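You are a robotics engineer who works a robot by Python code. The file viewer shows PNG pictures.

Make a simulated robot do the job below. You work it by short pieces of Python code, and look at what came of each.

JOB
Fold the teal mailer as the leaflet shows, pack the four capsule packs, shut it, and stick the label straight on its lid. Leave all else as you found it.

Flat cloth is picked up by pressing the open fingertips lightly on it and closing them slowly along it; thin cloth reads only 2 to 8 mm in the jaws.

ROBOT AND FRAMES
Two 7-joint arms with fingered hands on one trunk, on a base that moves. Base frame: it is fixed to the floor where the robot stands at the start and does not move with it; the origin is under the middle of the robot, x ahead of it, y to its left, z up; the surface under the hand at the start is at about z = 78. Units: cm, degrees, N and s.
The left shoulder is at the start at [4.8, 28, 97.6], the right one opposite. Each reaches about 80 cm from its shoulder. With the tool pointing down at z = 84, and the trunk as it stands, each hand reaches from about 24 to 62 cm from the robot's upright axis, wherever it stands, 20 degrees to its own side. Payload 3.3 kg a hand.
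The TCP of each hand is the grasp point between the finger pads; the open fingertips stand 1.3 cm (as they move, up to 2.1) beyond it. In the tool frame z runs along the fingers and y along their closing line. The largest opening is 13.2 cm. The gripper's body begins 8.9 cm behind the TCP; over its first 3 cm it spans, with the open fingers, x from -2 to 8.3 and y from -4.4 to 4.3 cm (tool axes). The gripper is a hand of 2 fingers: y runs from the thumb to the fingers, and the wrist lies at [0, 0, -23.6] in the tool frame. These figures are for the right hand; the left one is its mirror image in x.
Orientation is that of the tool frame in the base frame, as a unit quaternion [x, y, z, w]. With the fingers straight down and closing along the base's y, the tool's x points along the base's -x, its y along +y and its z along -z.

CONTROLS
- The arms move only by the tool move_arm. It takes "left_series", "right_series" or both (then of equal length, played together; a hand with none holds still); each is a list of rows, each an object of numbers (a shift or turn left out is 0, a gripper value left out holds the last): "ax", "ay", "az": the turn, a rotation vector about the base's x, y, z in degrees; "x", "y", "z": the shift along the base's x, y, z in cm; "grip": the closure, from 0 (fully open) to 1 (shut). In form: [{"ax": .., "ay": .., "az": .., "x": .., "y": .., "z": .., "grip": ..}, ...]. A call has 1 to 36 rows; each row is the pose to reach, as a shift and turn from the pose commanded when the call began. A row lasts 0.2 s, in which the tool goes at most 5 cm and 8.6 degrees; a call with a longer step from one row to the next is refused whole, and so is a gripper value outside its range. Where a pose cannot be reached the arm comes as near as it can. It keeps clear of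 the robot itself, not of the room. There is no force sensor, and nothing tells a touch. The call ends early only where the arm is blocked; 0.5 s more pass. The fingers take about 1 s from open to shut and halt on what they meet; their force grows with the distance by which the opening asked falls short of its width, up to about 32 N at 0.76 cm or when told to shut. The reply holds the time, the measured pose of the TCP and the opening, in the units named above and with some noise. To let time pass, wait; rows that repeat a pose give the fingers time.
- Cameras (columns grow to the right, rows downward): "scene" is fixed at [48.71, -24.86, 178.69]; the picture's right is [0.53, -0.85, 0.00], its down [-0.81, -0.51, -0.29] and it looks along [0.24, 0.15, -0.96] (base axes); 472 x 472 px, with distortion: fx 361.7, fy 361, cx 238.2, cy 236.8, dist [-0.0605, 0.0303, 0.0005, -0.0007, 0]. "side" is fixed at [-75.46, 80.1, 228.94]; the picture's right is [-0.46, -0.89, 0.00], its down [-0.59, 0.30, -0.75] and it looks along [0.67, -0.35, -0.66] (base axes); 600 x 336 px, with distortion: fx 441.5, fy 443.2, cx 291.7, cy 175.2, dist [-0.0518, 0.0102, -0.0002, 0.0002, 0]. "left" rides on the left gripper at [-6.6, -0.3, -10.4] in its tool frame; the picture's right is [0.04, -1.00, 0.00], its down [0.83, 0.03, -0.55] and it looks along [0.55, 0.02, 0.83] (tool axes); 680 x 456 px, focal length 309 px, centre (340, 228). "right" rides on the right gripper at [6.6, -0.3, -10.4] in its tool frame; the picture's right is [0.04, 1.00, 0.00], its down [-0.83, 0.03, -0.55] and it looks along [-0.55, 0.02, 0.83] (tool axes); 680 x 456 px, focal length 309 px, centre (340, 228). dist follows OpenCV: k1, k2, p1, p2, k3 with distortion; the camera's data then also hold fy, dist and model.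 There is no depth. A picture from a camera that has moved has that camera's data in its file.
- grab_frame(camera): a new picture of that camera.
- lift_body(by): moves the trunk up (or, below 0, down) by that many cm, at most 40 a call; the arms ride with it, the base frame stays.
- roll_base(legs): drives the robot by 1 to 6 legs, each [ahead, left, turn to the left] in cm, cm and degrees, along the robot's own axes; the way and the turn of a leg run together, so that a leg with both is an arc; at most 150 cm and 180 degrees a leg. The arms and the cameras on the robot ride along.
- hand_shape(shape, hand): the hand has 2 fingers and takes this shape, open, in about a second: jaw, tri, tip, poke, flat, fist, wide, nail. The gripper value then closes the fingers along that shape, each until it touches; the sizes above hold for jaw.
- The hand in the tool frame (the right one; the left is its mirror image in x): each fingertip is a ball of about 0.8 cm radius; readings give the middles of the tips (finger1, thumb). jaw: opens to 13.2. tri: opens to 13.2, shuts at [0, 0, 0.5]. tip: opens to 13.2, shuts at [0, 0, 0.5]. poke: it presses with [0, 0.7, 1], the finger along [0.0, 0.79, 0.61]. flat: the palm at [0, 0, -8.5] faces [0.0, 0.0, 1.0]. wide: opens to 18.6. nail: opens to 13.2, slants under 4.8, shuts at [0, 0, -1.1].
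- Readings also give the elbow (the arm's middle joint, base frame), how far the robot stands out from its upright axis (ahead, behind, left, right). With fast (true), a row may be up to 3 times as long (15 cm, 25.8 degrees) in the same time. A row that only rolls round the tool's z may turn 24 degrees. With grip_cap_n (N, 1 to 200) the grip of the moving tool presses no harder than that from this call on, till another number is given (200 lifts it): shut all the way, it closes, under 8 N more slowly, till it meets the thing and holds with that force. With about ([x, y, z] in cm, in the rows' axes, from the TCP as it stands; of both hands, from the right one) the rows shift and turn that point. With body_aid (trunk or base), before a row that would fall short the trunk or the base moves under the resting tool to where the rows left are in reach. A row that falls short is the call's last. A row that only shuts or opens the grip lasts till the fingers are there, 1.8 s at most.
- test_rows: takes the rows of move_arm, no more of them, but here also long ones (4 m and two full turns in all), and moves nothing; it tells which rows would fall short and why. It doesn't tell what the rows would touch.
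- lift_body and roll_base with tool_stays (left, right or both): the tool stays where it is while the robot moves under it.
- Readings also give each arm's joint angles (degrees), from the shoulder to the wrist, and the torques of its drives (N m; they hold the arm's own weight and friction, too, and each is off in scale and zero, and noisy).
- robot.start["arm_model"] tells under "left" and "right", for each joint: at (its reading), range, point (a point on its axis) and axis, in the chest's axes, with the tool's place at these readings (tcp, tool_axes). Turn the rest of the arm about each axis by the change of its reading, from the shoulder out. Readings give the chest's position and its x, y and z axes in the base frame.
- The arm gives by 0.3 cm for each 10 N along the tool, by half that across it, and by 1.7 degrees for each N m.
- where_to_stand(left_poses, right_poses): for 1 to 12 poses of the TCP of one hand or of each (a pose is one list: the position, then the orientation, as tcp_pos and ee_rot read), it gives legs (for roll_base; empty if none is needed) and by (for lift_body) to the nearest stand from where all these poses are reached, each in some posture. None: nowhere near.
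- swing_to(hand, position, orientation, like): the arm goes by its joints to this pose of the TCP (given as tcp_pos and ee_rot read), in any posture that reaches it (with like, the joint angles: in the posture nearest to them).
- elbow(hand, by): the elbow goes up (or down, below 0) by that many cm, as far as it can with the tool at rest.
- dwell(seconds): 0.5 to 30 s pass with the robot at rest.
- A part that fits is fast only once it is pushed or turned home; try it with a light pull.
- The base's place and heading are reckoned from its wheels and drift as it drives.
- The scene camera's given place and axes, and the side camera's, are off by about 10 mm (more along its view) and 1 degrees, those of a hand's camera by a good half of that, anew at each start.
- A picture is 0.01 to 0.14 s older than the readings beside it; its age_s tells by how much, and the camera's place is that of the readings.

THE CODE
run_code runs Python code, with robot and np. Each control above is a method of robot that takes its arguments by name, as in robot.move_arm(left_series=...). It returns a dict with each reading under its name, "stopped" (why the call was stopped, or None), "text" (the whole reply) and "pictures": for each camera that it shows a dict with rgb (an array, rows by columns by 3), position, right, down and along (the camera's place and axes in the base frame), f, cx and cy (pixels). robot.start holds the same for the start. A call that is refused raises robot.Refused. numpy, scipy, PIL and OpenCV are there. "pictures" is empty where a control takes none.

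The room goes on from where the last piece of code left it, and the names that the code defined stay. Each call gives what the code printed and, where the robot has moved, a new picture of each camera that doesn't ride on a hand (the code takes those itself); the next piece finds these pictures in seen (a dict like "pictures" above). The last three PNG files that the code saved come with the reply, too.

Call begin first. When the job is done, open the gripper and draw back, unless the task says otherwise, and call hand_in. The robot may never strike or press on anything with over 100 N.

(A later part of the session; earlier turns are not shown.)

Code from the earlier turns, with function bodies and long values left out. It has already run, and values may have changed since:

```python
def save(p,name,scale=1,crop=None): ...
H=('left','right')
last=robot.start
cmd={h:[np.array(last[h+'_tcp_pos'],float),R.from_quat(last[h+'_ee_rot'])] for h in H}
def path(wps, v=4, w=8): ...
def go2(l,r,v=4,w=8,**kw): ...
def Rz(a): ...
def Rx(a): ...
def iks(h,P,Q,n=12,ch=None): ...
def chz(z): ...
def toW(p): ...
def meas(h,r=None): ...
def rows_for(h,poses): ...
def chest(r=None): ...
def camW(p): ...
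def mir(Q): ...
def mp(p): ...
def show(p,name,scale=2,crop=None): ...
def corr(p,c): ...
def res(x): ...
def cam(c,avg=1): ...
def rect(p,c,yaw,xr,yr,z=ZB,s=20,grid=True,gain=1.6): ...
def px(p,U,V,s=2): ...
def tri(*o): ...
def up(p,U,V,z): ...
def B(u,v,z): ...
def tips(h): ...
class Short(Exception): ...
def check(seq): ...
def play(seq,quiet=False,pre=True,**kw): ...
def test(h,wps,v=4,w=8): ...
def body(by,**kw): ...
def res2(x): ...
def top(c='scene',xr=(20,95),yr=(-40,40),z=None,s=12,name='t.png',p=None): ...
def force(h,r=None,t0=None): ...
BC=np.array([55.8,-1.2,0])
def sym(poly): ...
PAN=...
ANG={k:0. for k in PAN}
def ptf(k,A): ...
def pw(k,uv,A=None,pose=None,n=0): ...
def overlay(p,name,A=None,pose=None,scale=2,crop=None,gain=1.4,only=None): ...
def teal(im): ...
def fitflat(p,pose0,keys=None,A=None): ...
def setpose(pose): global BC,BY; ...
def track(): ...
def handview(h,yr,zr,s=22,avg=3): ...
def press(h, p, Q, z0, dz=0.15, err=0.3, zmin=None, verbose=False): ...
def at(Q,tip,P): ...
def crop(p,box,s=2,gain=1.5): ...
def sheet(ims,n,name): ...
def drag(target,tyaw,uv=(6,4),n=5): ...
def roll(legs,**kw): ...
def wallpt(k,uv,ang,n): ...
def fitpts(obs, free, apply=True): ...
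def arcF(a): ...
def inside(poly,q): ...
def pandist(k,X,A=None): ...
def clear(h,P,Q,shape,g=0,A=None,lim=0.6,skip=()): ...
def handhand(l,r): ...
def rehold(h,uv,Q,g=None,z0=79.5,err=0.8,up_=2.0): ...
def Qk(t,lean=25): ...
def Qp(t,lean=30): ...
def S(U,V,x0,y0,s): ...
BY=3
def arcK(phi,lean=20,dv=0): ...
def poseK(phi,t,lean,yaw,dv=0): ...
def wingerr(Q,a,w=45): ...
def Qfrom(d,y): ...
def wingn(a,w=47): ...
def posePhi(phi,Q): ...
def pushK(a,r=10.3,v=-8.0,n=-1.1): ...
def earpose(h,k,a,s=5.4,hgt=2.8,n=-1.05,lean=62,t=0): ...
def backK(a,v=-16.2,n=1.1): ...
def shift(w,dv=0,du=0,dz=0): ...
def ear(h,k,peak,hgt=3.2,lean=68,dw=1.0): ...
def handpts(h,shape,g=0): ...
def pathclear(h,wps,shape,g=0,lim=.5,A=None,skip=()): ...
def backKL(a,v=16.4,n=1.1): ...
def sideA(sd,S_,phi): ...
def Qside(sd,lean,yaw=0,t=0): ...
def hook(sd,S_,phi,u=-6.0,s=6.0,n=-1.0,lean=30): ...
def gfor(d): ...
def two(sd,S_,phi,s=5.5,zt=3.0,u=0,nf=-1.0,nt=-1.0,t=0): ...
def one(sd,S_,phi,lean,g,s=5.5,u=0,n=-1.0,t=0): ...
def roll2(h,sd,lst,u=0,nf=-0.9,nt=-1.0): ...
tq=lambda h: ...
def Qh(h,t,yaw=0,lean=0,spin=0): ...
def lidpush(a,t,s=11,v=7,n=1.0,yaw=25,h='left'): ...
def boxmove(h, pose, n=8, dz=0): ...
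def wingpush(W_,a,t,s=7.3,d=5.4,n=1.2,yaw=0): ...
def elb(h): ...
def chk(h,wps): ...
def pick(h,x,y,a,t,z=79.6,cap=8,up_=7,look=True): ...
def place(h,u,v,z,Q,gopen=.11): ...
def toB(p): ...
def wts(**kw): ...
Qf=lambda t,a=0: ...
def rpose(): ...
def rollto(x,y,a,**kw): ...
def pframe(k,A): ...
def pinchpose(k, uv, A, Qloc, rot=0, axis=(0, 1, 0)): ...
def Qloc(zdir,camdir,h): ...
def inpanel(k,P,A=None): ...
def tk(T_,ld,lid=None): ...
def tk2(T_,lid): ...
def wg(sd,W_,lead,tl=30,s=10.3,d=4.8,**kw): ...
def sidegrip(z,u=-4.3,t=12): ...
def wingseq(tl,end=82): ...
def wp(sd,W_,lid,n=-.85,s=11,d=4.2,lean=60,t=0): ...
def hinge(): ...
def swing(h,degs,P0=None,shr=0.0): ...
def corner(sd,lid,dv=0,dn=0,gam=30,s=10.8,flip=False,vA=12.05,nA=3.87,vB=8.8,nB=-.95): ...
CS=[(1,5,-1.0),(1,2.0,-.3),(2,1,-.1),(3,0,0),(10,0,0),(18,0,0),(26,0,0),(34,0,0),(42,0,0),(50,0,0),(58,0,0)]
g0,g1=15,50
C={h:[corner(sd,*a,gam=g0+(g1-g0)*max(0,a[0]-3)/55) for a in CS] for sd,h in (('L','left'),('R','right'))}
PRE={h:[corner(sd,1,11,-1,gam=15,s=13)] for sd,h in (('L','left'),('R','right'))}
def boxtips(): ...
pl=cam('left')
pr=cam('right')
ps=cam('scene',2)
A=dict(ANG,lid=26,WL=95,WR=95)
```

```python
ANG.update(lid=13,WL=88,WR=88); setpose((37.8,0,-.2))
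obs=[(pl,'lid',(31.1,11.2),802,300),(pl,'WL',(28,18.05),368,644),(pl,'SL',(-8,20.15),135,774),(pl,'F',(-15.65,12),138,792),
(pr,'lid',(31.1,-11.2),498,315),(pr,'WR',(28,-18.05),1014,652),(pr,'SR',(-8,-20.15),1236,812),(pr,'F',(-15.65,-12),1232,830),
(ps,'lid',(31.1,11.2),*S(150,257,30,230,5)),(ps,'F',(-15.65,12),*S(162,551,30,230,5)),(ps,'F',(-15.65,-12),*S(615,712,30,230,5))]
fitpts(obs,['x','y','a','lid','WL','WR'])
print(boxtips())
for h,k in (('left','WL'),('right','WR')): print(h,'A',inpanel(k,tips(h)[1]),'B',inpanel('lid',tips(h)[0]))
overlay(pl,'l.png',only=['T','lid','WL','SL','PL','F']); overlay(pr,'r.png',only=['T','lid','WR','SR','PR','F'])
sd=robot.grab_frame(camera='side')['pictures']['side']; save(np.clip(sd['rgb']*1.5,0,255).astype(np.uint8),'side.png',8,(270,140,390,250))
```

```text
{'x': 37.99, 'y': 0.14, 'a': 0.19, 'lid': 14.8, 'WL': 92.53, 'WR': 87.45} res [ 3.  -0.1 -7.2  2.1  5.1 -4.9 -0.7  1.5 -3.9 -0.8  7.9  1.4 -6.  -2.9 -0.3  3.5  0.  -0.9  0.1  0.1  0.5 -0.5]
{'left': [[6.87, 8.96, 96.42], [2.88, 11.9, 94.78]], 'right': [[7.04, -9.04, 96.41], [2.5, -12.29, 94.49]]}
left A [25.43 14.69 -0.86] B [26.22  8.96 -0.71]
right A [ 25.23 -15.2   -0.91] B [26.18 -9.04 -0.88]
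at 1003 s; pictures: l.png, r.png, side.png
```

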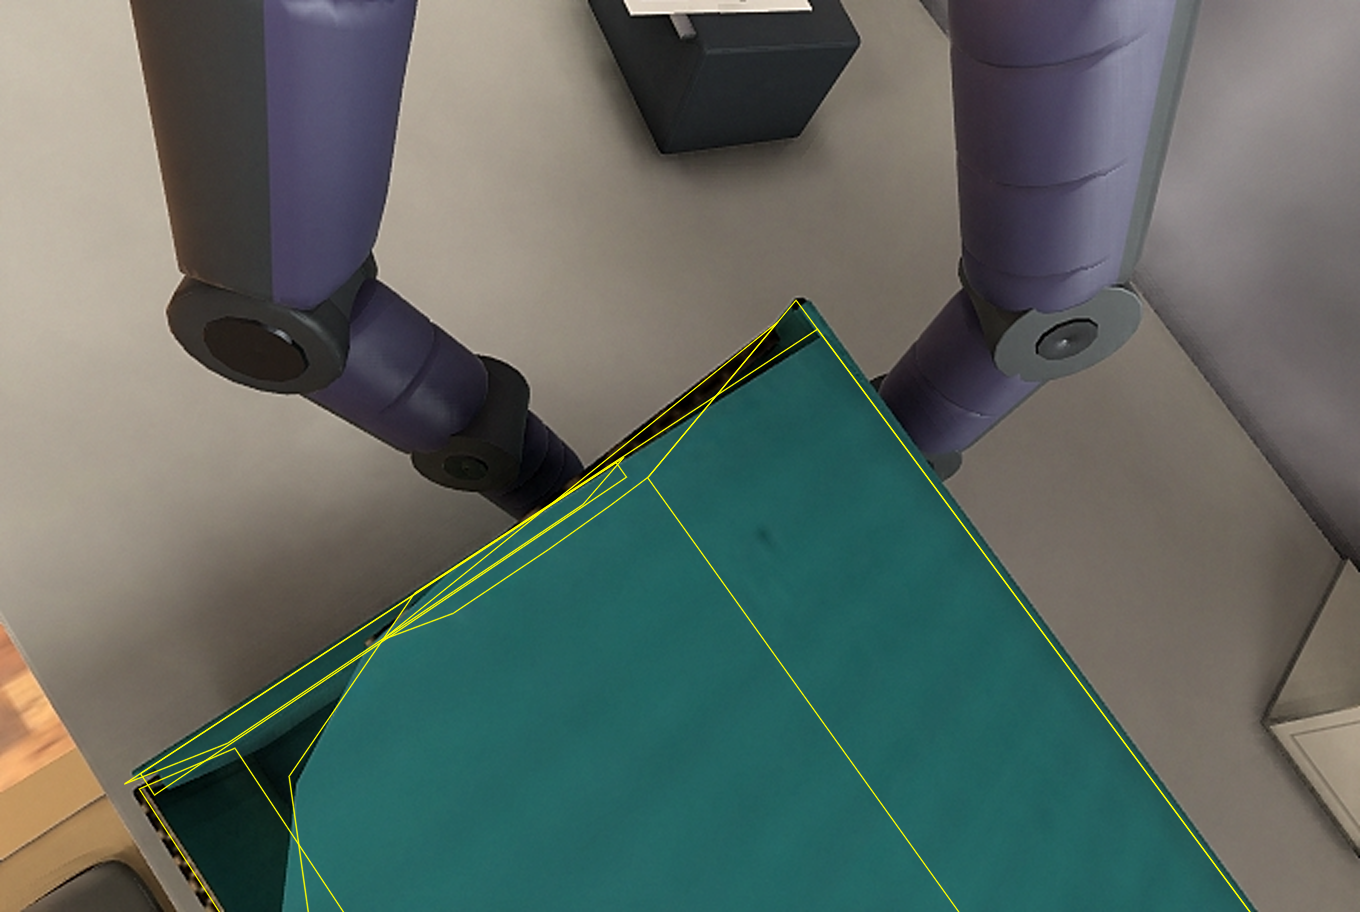

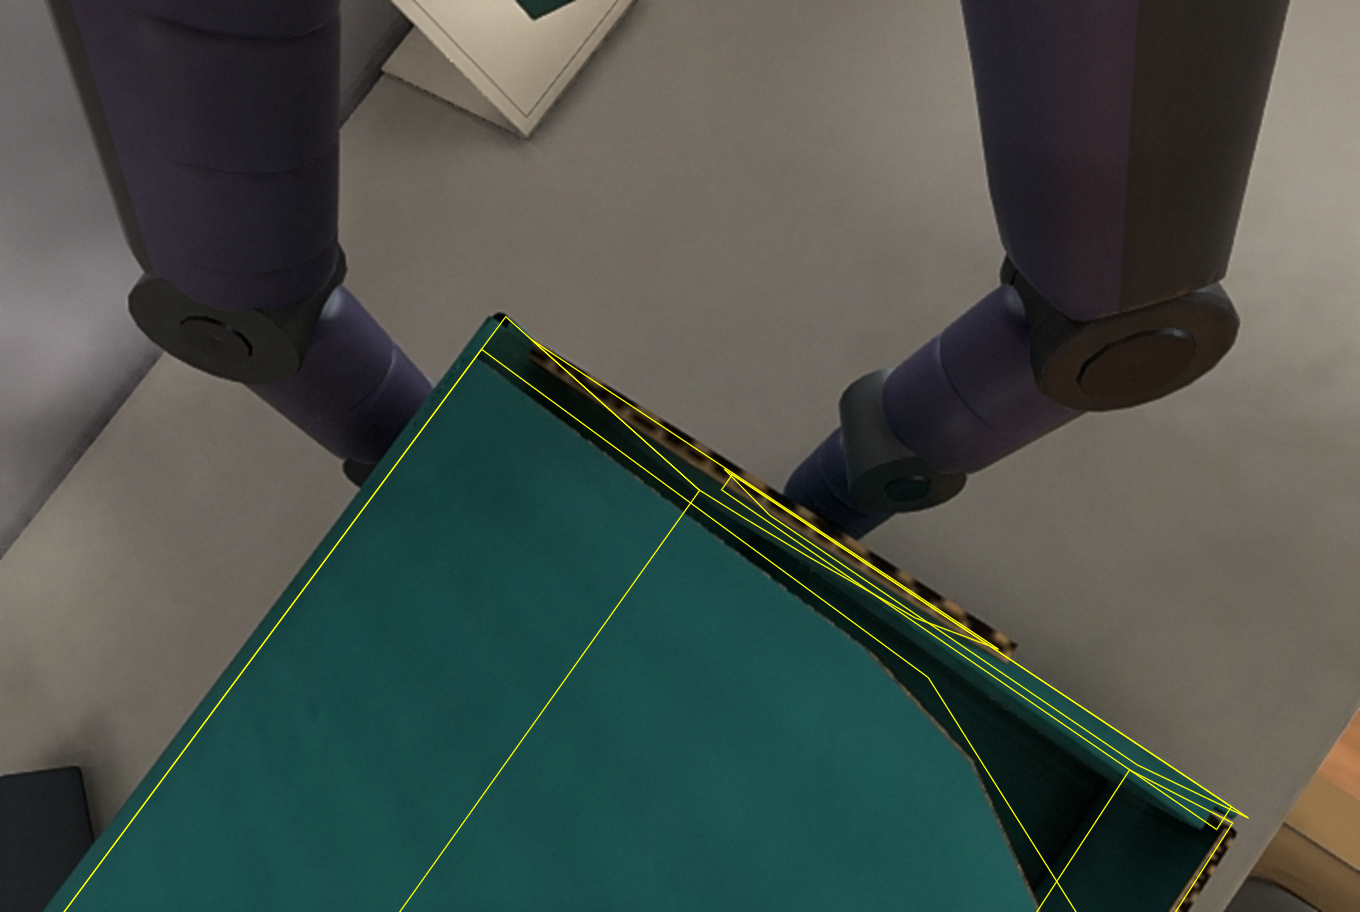

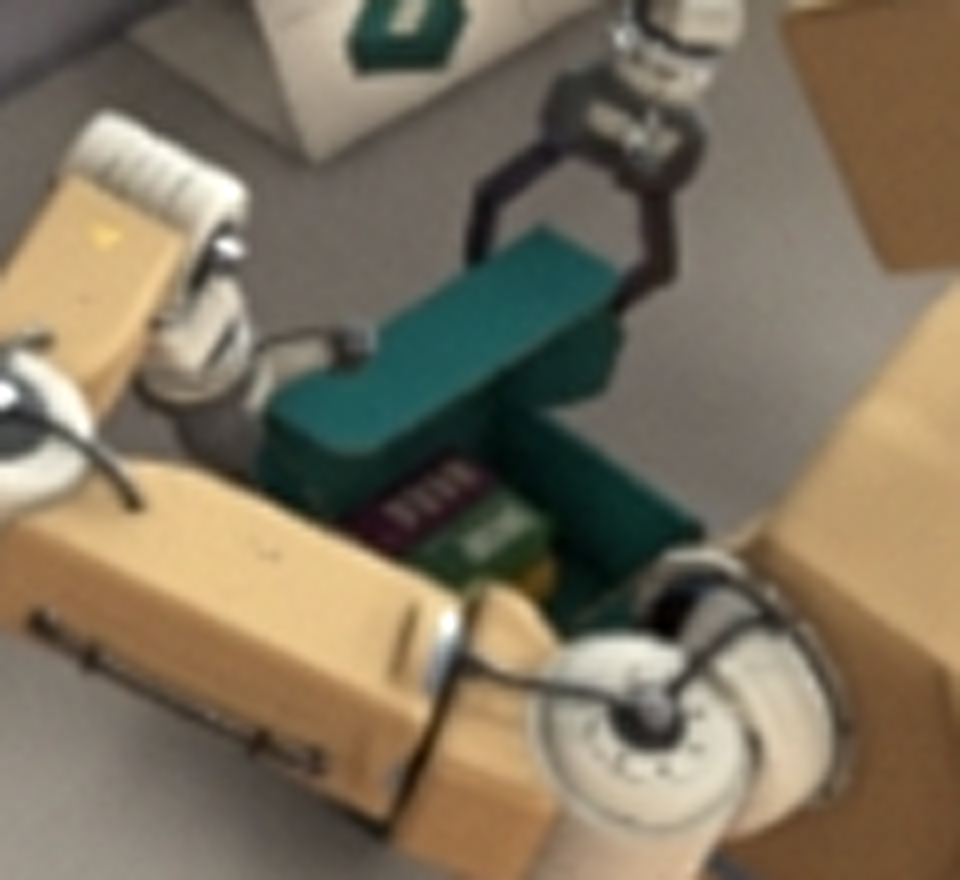

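```python
import inspect
print(ANG, BC, BY)
print(PAN)
print(boxtips())
pl=cam('left'); pr=cam('right'); ps=cam('scene')
overlay(pl,'l.png'); overlay(pr,'r.png'); overlay(ps,'s.png')
```

```text
{'base': 0.0, 'F': np.float64(90.28518927125393), 'K': 87, 'lid': np.float64(14.79912320812943), 'T': 74, 'eFL': 90, 'eKL': 90, 'SL': 90, 'PL': 90, 'IL': 90, 'WL': np.float64(92.52597885735204), 'eFR': 90, 'eKR': 90, 'SR': 90, 'PR': 90, 'IR': 90, 'WR': np.float64(87.44574536439112)} [37.99  0.14  0.  ] 0.19063837546790144
{'base': (None, None, None, [(-7.9, -12.3), (7.9, -12.3), (7.9, 12.3), (-7.9, 12.3)]), 'F': ('base', (-7.9, 0), (-1, 0), [(-7.9, -12), (-15.65, -12), (-15.65, -1.1), (-14.6, 0), (-15.65, 1.1), (-15.65, 12), (-7.9, 12)]), 'K': ('base', (7.9, 0), (1, 0), [(7.9, -12), (15.75, -12), (15.75, 12), (7.9, 12)]), 'lid': ('K', (15.75, 0), (1, 0), [(15.75, -11.2), (31.1, -11.2), (31.1, 11.2), (15.75, 11.2)]), 'T': ('lid', (31.1, 0), (1, 0), [(31.1, -10.75), (36.5, -10.7), (37.8, -10.1), (38.3, -8.8), (38.3, 8.8), (37.8, 10.1), (36.5, 10.7), (31.1, 10.75)]), 'eFL': ('F', (0, 12), (0, 1), [(-8.15, 12), (-8.15, 19.0), (-8.6, 19.45), (-13.85, 19.45), (-15.1, 17), (-15.45, 12)]), 'eKL': ('K', (0, 12), (0, 1), [(8.15, 12), (8.15, 19.0), (8.6, 19.45), (13.85, 19.45), (15.1, 17), (15.45, 12)]), 'SL': ('base', (0, 12.3), (0, 1), [(-8, 12.3), (-8, 20.15), (8, 20.15), (8, 12.3)]), 'PL': ('SL', (0, 20.15), (0, 1), [(-7.65, 20.15), (-7.65, 20.8), (7.65, 20.8), (7.65, 20.15)]), 'IL': ('PL', (0, 20.8), (0, 1), [(-7.65, 20.8), (-7.3, 28.35), (-5.6, 28.35), (-5.5, 28.7), (-2.9, 28.7), (-2.8, 28.35), (2.8, 28.35), (2.9, 28.7), (5.5, 28.7), (5.6, 28.35), (7.3, 28.35), (7.65, 20.8)]), 'WL': ('lid', (0, 11.2), (0, 1), [(15.9, 11.2), (16.5, 13), (18.6, 15.5), (22.4, 18.05), (28, 18.05), (30.4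, 11.2)]), 'eFR': ('F', (0, -12), (0, -1), [(-8.15, -12), (-8.15, -19.0), (-8.6, -19.45), (-13.85, -19.45), (-15.1, -17), (-15.45, -12)]), 'eKR': ('K', (0, -12), (0, -1), [(8.15, -12), (8.15, -19.0), (8.6, -19.45), (13.85, -19.45), (15.1, -17), (15.45, -12)]), 'SR': ('base', (0, -12.3), (0, -1), [(-8, -12.3), (-8, -20.15), (8, -20.15), (8, -12.3)]), 'PR': ('SR', (0, -20.15), (0, -1), [(-7.65, -20.15), (-7.65, -20.8), (7.65, -20.8), (7.65, -20.15)]), 'IR': ('PR', (0, -20.8), (0, -1), [(-7.65, -20.8), (-7.3, -28.35), (-5.6, -28.35), (-5.5, -28.7), (-2.9, -28.7), (-2.8, -28.35), (2.8, -28.35), (2.9, -28.7), (5.5, -28.7), (5.6, -28.35), (7.3, -28.35), (7.65, -20.8)]), 'WR': ('lid', (0, -11.2), (0, -1), [(15.9, -11.2), (16.5, -13), (18.6, -15.5), (22.4, -18.05), (28, -18.05), (30.4, -11.2)])}
{'left': [[6.87, 8.96, 96.42], [2.88, 11.9, 94.78]], 'right': [[7.04, -9.04, 96.41], [2.5, -12.29, 94.49]]}
at 1003 s; pictures: l.png, r.png, s.png
```

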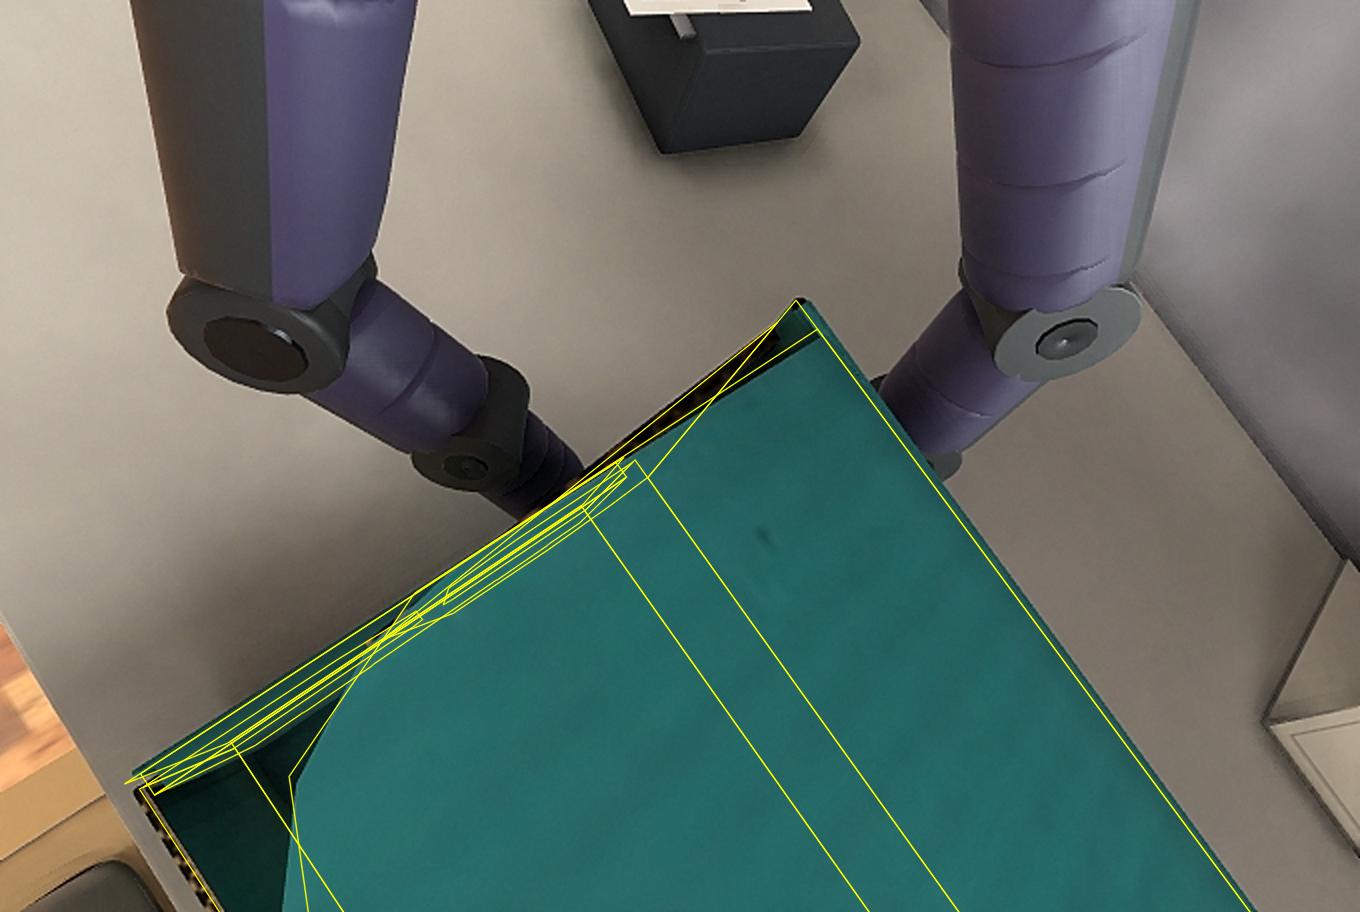

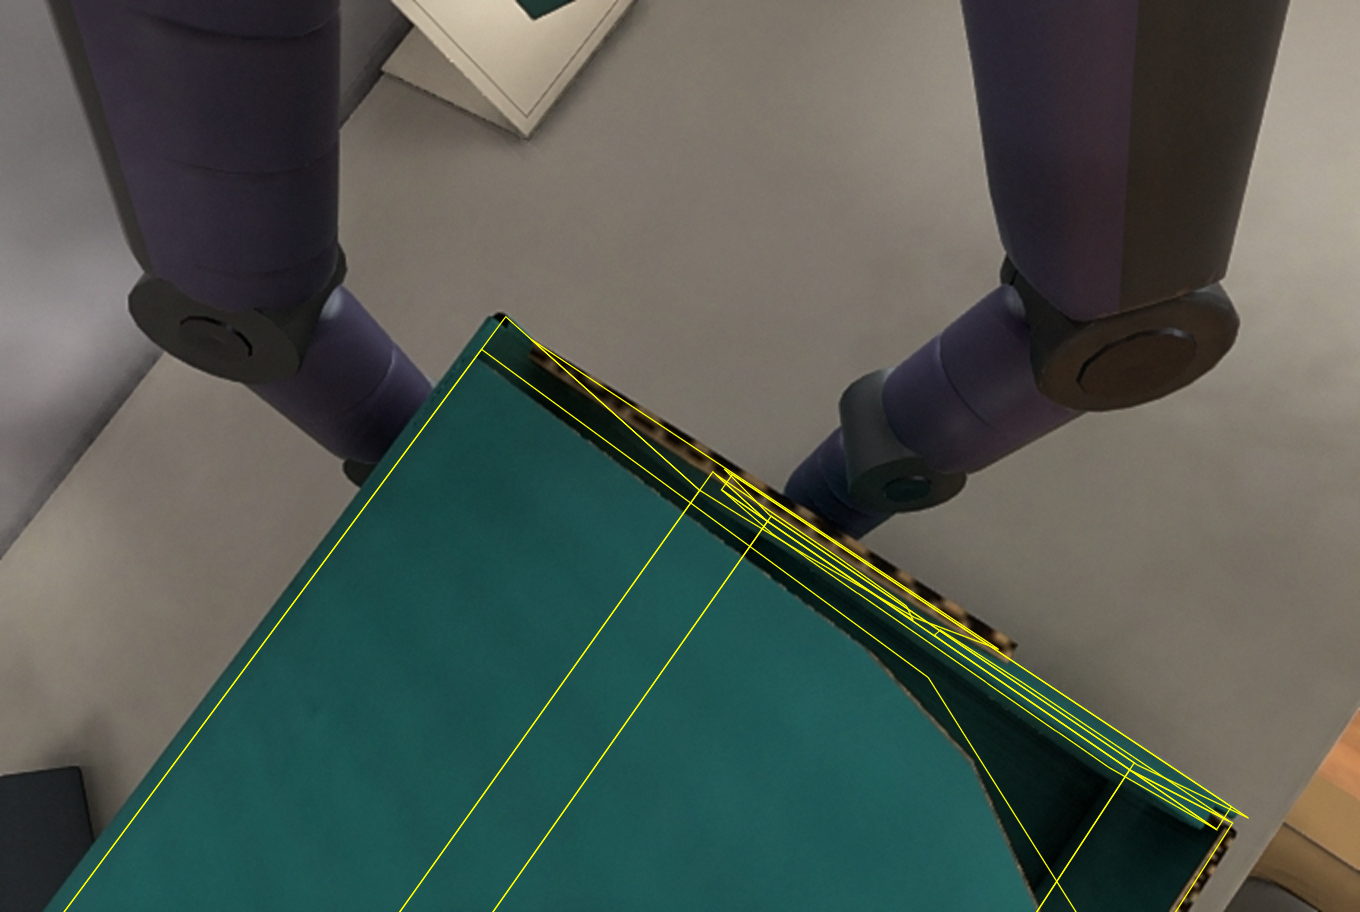

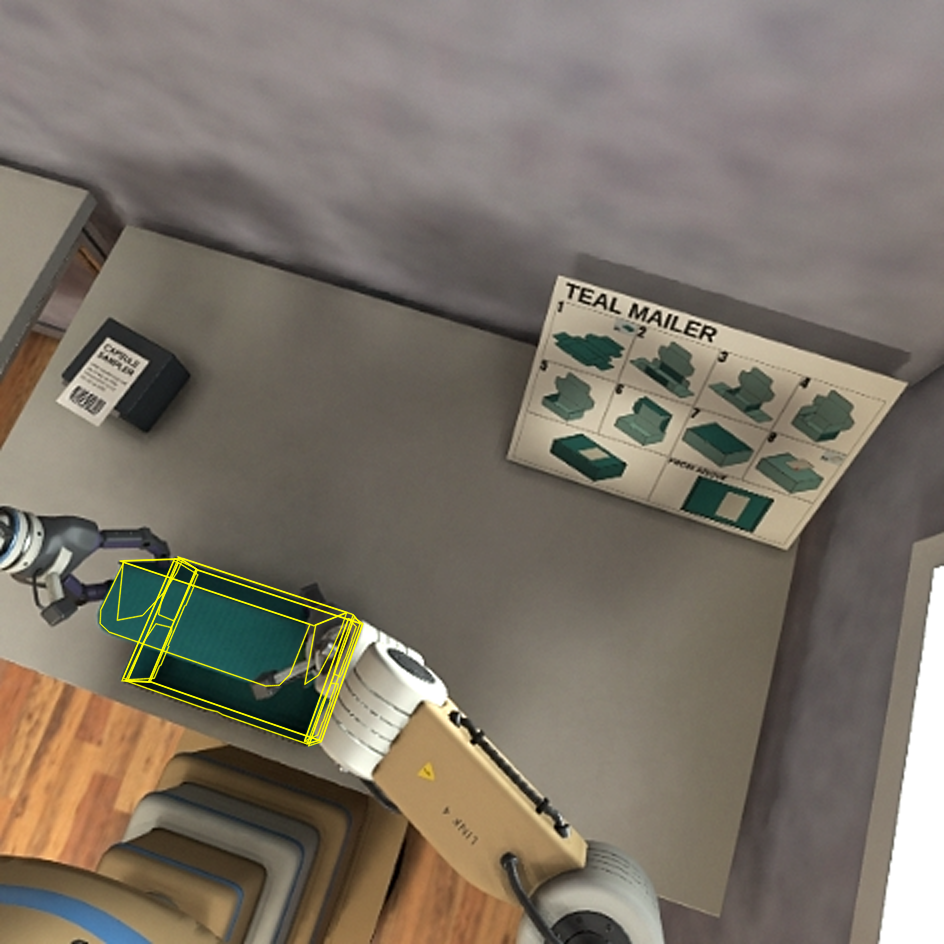

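```python
TO={h:meas(h)[1].inv().apply(tips(h)-meas(h)[0]) for h in H}
print(TO)
for h in H: print(h, cmd[h][0], meas(h)[0], [np.round(inpanel('lid',t),2) for t in tips(h)])
l=[(cmd['left'][0]+[0,-0.45,0],cmd['left'][1],None)]
r=[(cmd['right'][0]+[0,0.8,0],cmd['right'][1],None)]
go2(l,r,v=0.5)
print(boxtips())
pl=cam('left',2); pr=cam('right',2); ps=cam('scene',2)
overlay(pl,'l.png',gain=1.9); overlay(pr,'r.png',gain=1.9); overlay(ps,'s.png',scale=5,crop=(30,260,210,390),gain=1.9)
```

```text
{'left': array([[ 0.04,  2.55,  0.5 ],
       [ 0.02, -2.67,  0.48]]), 'right': array([[ 0.03,  2.85,  0.51],
       [ 0.03, -3.05,  0.54]])}
left [43.14 10.62 95.84] [42.81 10.73 96.07] [array([26.22,  8.96, -0.71]), array([25.43, 11.9 ,  3.52])]
right [ 43.07 -10.64  95.84] [ 42.84 -10.69  95.95] [array([26.18, -9.04, -0.88]), array([ 25.23, -12.29,   3.96])]
left at [42.78 10.3  95.8 ] err [-0.36  0.13 -0.04] rot err 0.5 open 3.81 j [106, 30, -100, 103, -59, 14, 129]
right at [42.88 -9.84 95.84] err [-0.19 -0.   -0.  ] rot err 0.5 open 4.3 j [107, 30, -100, 103, -59, 13, 130]
{'left': [[6.84, 8.53, 96.14], [2.76, 11.59, 94.57]], 'right': [[7.07, -8.18, 96.29], [2.6, -11.52, 94.56]]}
at 1004 s; pictures: scene, side, l.png, r.png, s.png
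```

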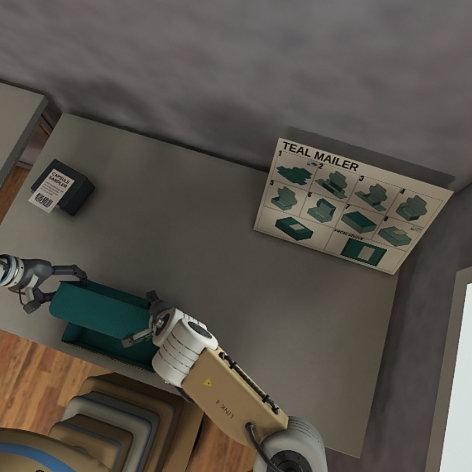

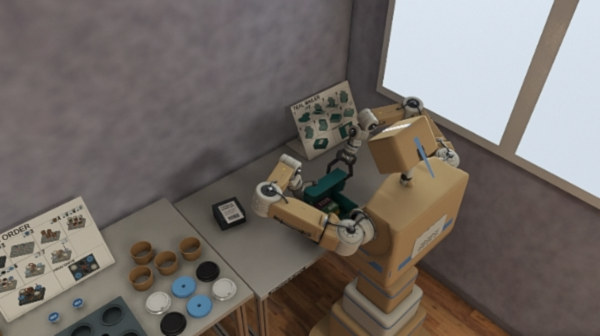

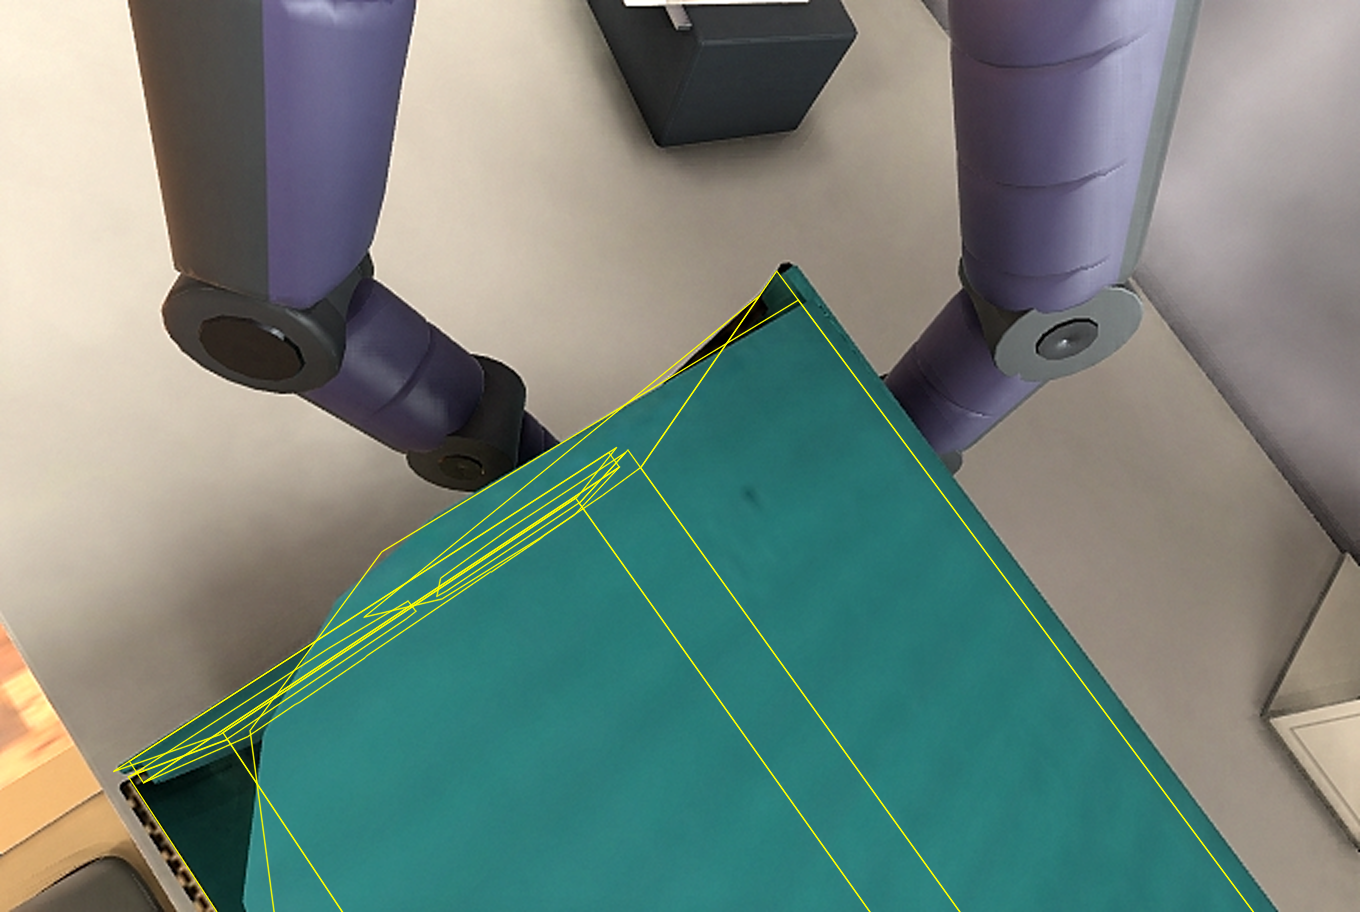

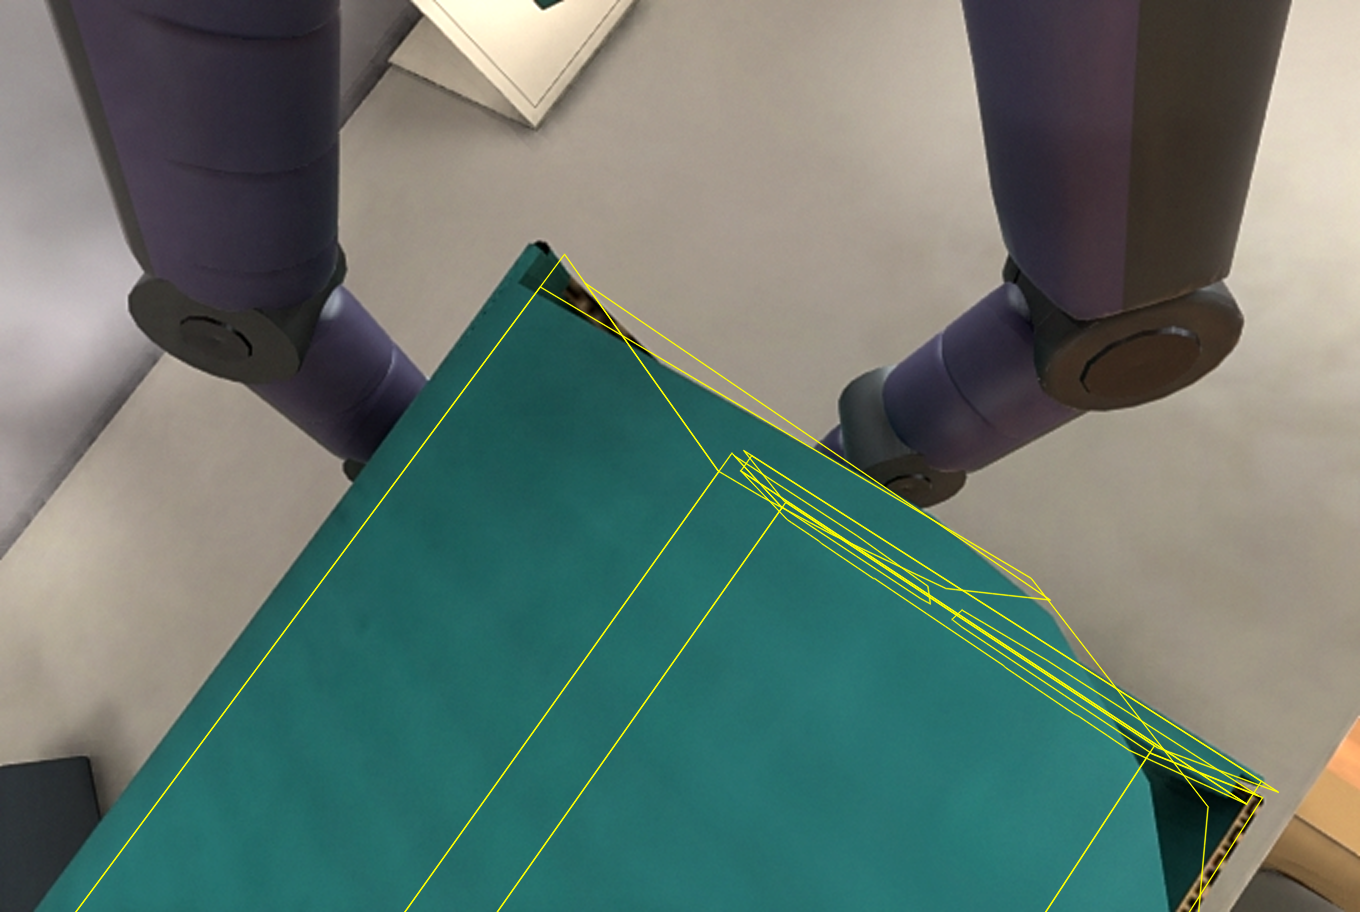

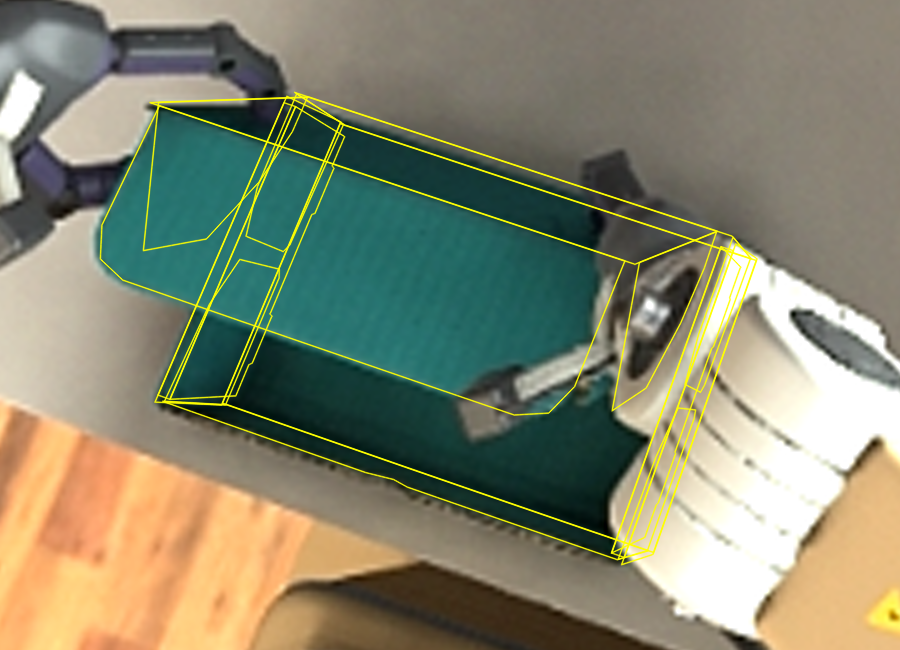

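```python
TO={h:meas(h)[1].inv().apply(tips(h)-meas(h)[0]) for h in H}
def hold(sd,lid,sB,vA=11.5,Q=None,gam=30,nB=-.85):
    sg=1 if sd=='L' else -1; h='left' if sd=='L' else 'right'
    A=dict(ANG,lid=lid); F=pframe('lid',A)
    if Q is None: Q=corner(sd,lid,gam=gam)[1]
    d=F.inv().apply(Q.apply(TO[h][1]-TO[h][0]))
    b=pw('lid',(15.75+sB,sg*vA-d[1]),A,n=nB)[0]
    return (b-Q.apply(TO[h][0]),Q,None)
for sd,h in (('L','left'),('R','right')):
    print(hold(sd,14.8,10.3,Q=cmd[h][1])[0], cmd[h][0], [np.degrees((corner(sd,a,gam=29)[1]*cmd[h][1].inv()).magnitude()).round(1) for a in (26,29,32)])
p0={'l':pl,'r':pr,'s':ps}
l=[hold('L',a,s,Q=cmd['left'][1]) for a,s in ((19,9.9),(23,9.6),(27,9.3))]
r=[hold('R',a,s,Q=cmd['right'][1]) for a,s in ((19,9.9),(23,9.6),(27,9.3))]
print([np.round(w[0],2) for w in l])
go2(l,r,v=1.5)
print(boxtips())
ANG.update(lid=27,WL=97,WR=97)
pl=cam('left',2); pr=cam('right',2); ps=cam('scene',2)
overlay(pl,'l.png',gain=1.9,scale=1.5); overlay(pr,'r.png',gain=1.9,scale=1.5); overlay(ps,'s.png',scale=5,crop=(30,260,210,390),gain=1.9)
```

```text
[42.98 10.23 95.91] [43.14 10.17 95.84] [np.float64(0.8), np.float64(3.4), np.float64(6.4)]
[42.84 -9.83 95.81] [43.07 -9.84 95.84] [np.float64(0.6), np.float64(3.4), np.float64(6.4)]
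[array([42.35, 10.22, 95.41]), array([41.77, 10.22, 94.97]), array([41.25, 10.22, 94.5 ])]
left at [41.03 10.28 94.65] err [-0.22  0.06  0.15] rot err 0.4 open 3.88 j [105, 32, -100, 108, -59, 10, 132]
right at [40.89 -9.95 94.49] err [-0.22 -0.12  0.1 ] rot err 0.3 open 4.25 j [105, 31, -100, 109, -58, 9, 133]
{'left': [[5.09, 8.52, 95.0], [1.01, 11.57, 93.41]], 'right': [[5.22, -8.25, 94.99], [0.69, -11.49, 93.17]]}
at 1005 s; pictures: scene, side, l.png, r.png, s.png
```

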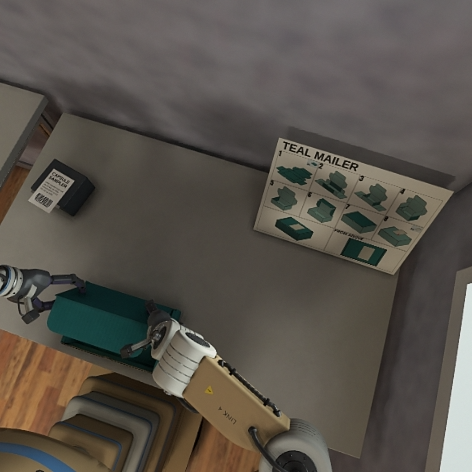

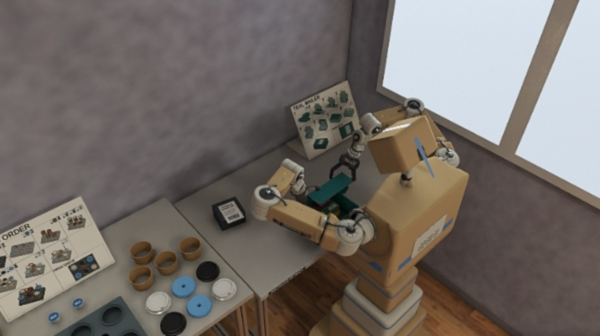

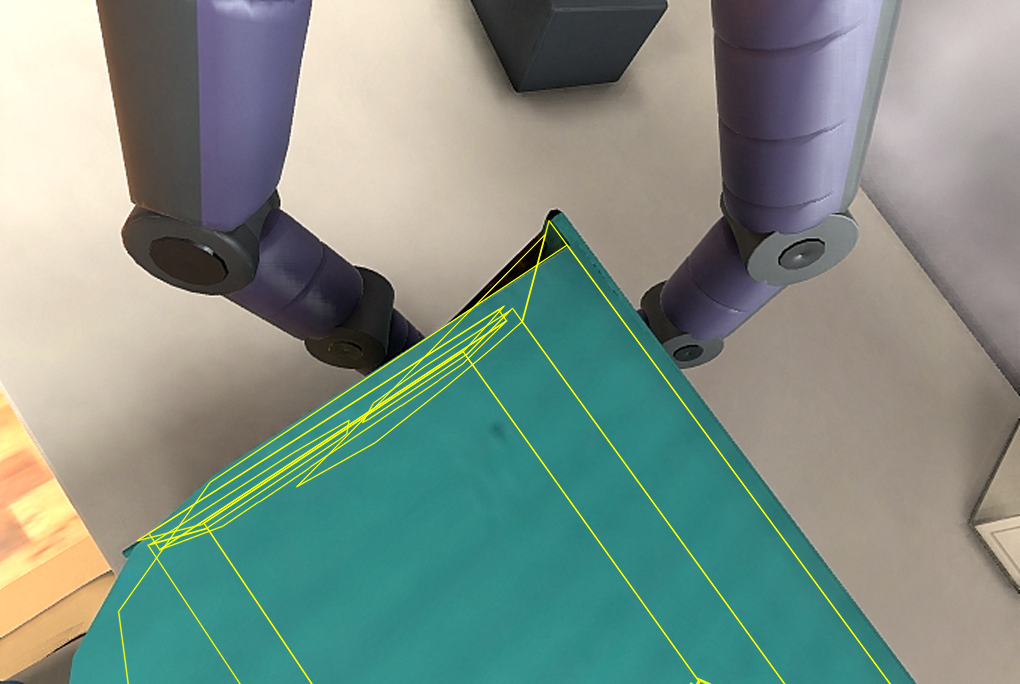

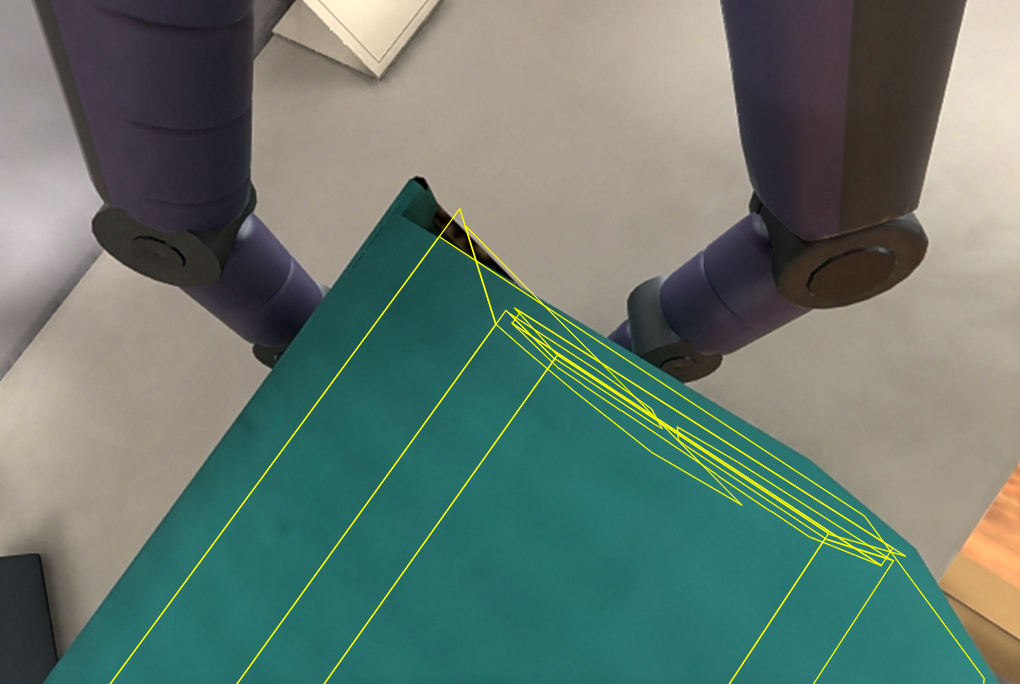

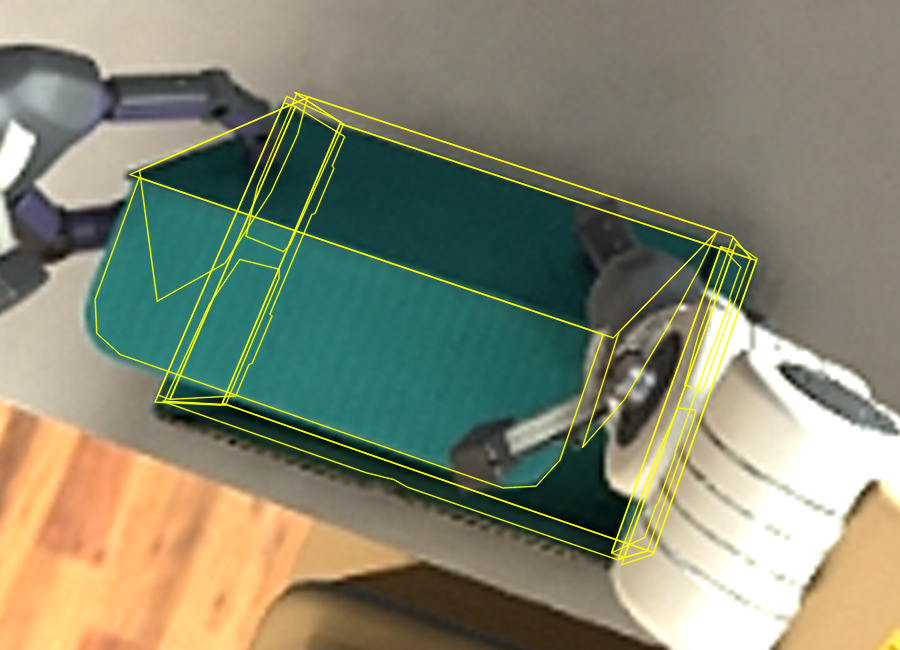

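```python
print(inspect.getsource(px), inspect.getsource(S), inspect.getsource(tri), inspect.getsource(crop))
print(tri((pl,556/1.5*2,213/1.5*2),(ps,*S(130,174,30,260,5))) if False else '')
obs=[(pl,'lid',(31.1,11.2),556,213,1.5),(pr,'lid',(31.1,-11.2),419,180,1.5),(pl,'SL',(-8,20.15),123,552,1.5),
     (ps,'lid',(31.1,11.2),(130/5+30)*2,(174/5+260)*2,2),(ps,'SL',(-8,20.15),(153/5+30)*2,(411/5+260)*2,2)]
fitpts(obs,['x','y','a','lid'],apply=False)
fitpts(obs,['x','y','a','lid','K'],apply=False)
overlay(ps,'s.png',scale=6,crop=(30,260,210,390),gain=2.6,only=['base'])
```

```text
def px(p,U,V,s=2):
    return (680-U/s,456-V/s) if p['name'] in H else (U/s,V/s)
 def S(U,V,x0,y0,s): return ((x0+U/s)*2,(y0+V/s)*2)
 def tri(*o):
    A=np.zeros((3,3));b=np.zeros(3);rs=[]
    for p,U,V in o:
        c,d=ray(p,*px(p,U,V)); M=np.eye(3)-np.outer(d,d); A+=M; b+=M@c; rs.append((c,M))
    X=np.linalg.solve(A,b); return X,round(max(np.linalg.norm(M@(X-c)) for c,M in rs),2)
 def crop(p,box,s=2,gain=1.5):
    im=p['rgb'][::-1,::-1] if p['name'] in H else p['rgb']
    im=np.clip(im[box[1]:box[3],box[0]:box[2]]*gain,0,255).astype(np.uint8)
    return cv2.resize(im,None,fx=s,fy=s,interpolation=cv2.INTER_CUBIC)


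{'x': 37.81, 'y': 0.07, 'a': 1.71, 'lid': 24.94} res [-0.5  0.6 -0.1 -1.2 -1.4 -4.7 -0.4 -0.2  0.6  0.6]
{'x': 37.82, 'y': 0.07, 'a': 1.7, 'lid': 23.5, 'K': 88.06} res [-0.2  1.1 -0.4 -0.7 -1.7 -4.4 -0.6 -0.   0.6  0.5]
at 1005 s; pictures: s.png
```

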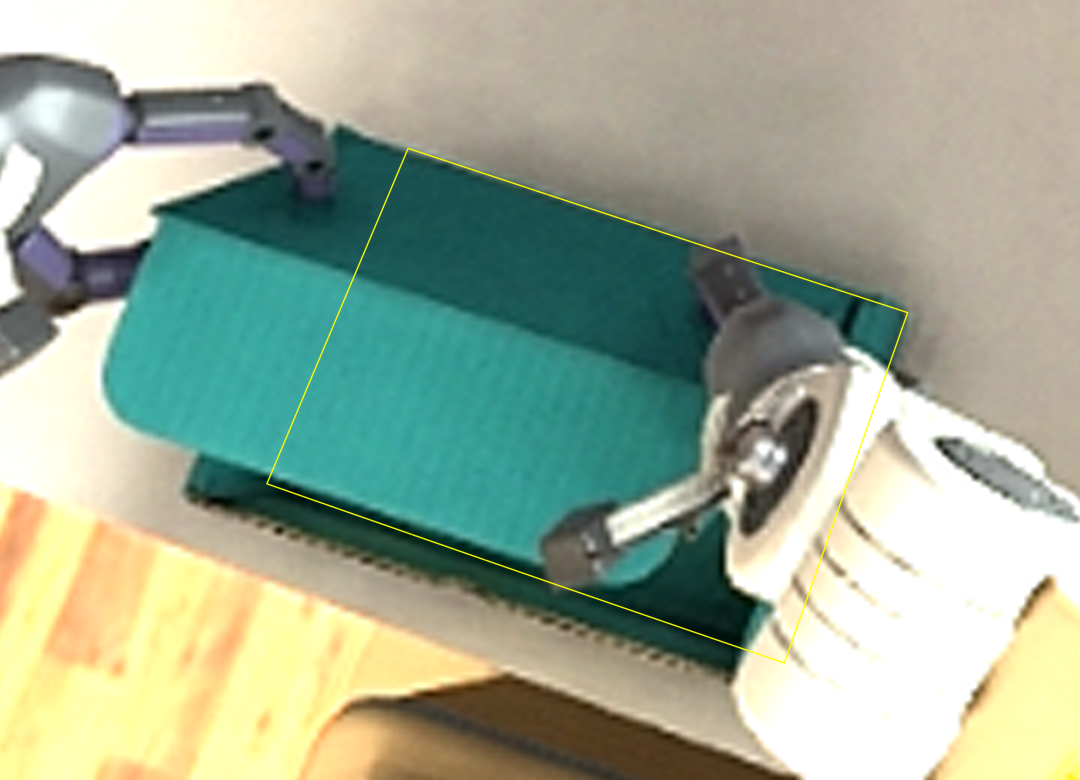

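```python
ANG.update(K=88,lid=23.5); setpose((37.85,0.07,0.8))
gm=lambda lid: 15+35*(lid-3)/55
st=((27,9.3),(31,9.1),(35,8.9),(40,8.7))
l=[hold('L',a,s,gam=gm(a),vA=11.55) for a,s in st]
r=[hold('R',a,s,gam=gm(a),vA=11.55) for a,s in st]
print([np.round(w[0],2) for w in l]); print([np.round(w[0],2) for w in r])
go2(l,r,v=1.5)
ANG.update(lid=40)
print(boxtips()); 
for h in H: print(h,[np.round(inpanel('lid',t),2) for t in tips(h)])
pl=cam('left',2); pr=cam('right',2); ps=cam('scene',2)
overlay(pl,'l.png',gain=1.7,scale=1.5); overlay(pr,'r.png',gain=1.7,scale=1.5); overlay(ps,'s.png',scale=5,crop=(30,260,210,390),gain=1.9)
```

```text
[array([40.73, 10.25, 94.38]), array([40.27, 10.26, 93.82]), array([39.86, 10.26, 93.24]), array([39.4 , 10.27, 92.53])]
[array([40.83, -9.91, 94.27]), array([40.38, -9.93, 93.69]), array([39.98, -9.95, 93.1 ]), array([39.53, -9.97, 92.37])]
left at [39.02 10.37 92.52] err [-0.38  0.1  -0.01] rot err 0.4 open 3.89 j [98, 41, -101, 122, -48, -7, 125]
right at [ 39.34 -10.19  92.44] err [-0.19 -0.22  0.07] rot err 0.1 open 4.18 j [99, 41, -104, 121, -46, -6, 122]
{'left': [[3.17, 8.46, 93.36], [-0.42, 11.66, 90.8]], 'right': [[3.39, -8.43, 93.41], [-0.51, -11.69, 90.5]]}
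left [array([24.61,  8.46, -0.58]), array([24.8 , 11.66,  3.84])]
right [array([24.51, -8.43, -0.78]), array([ 24.62, -11.69,   4.09])]
at 1006 s; pictures: scene, side, l.png, r.png, s.png
```

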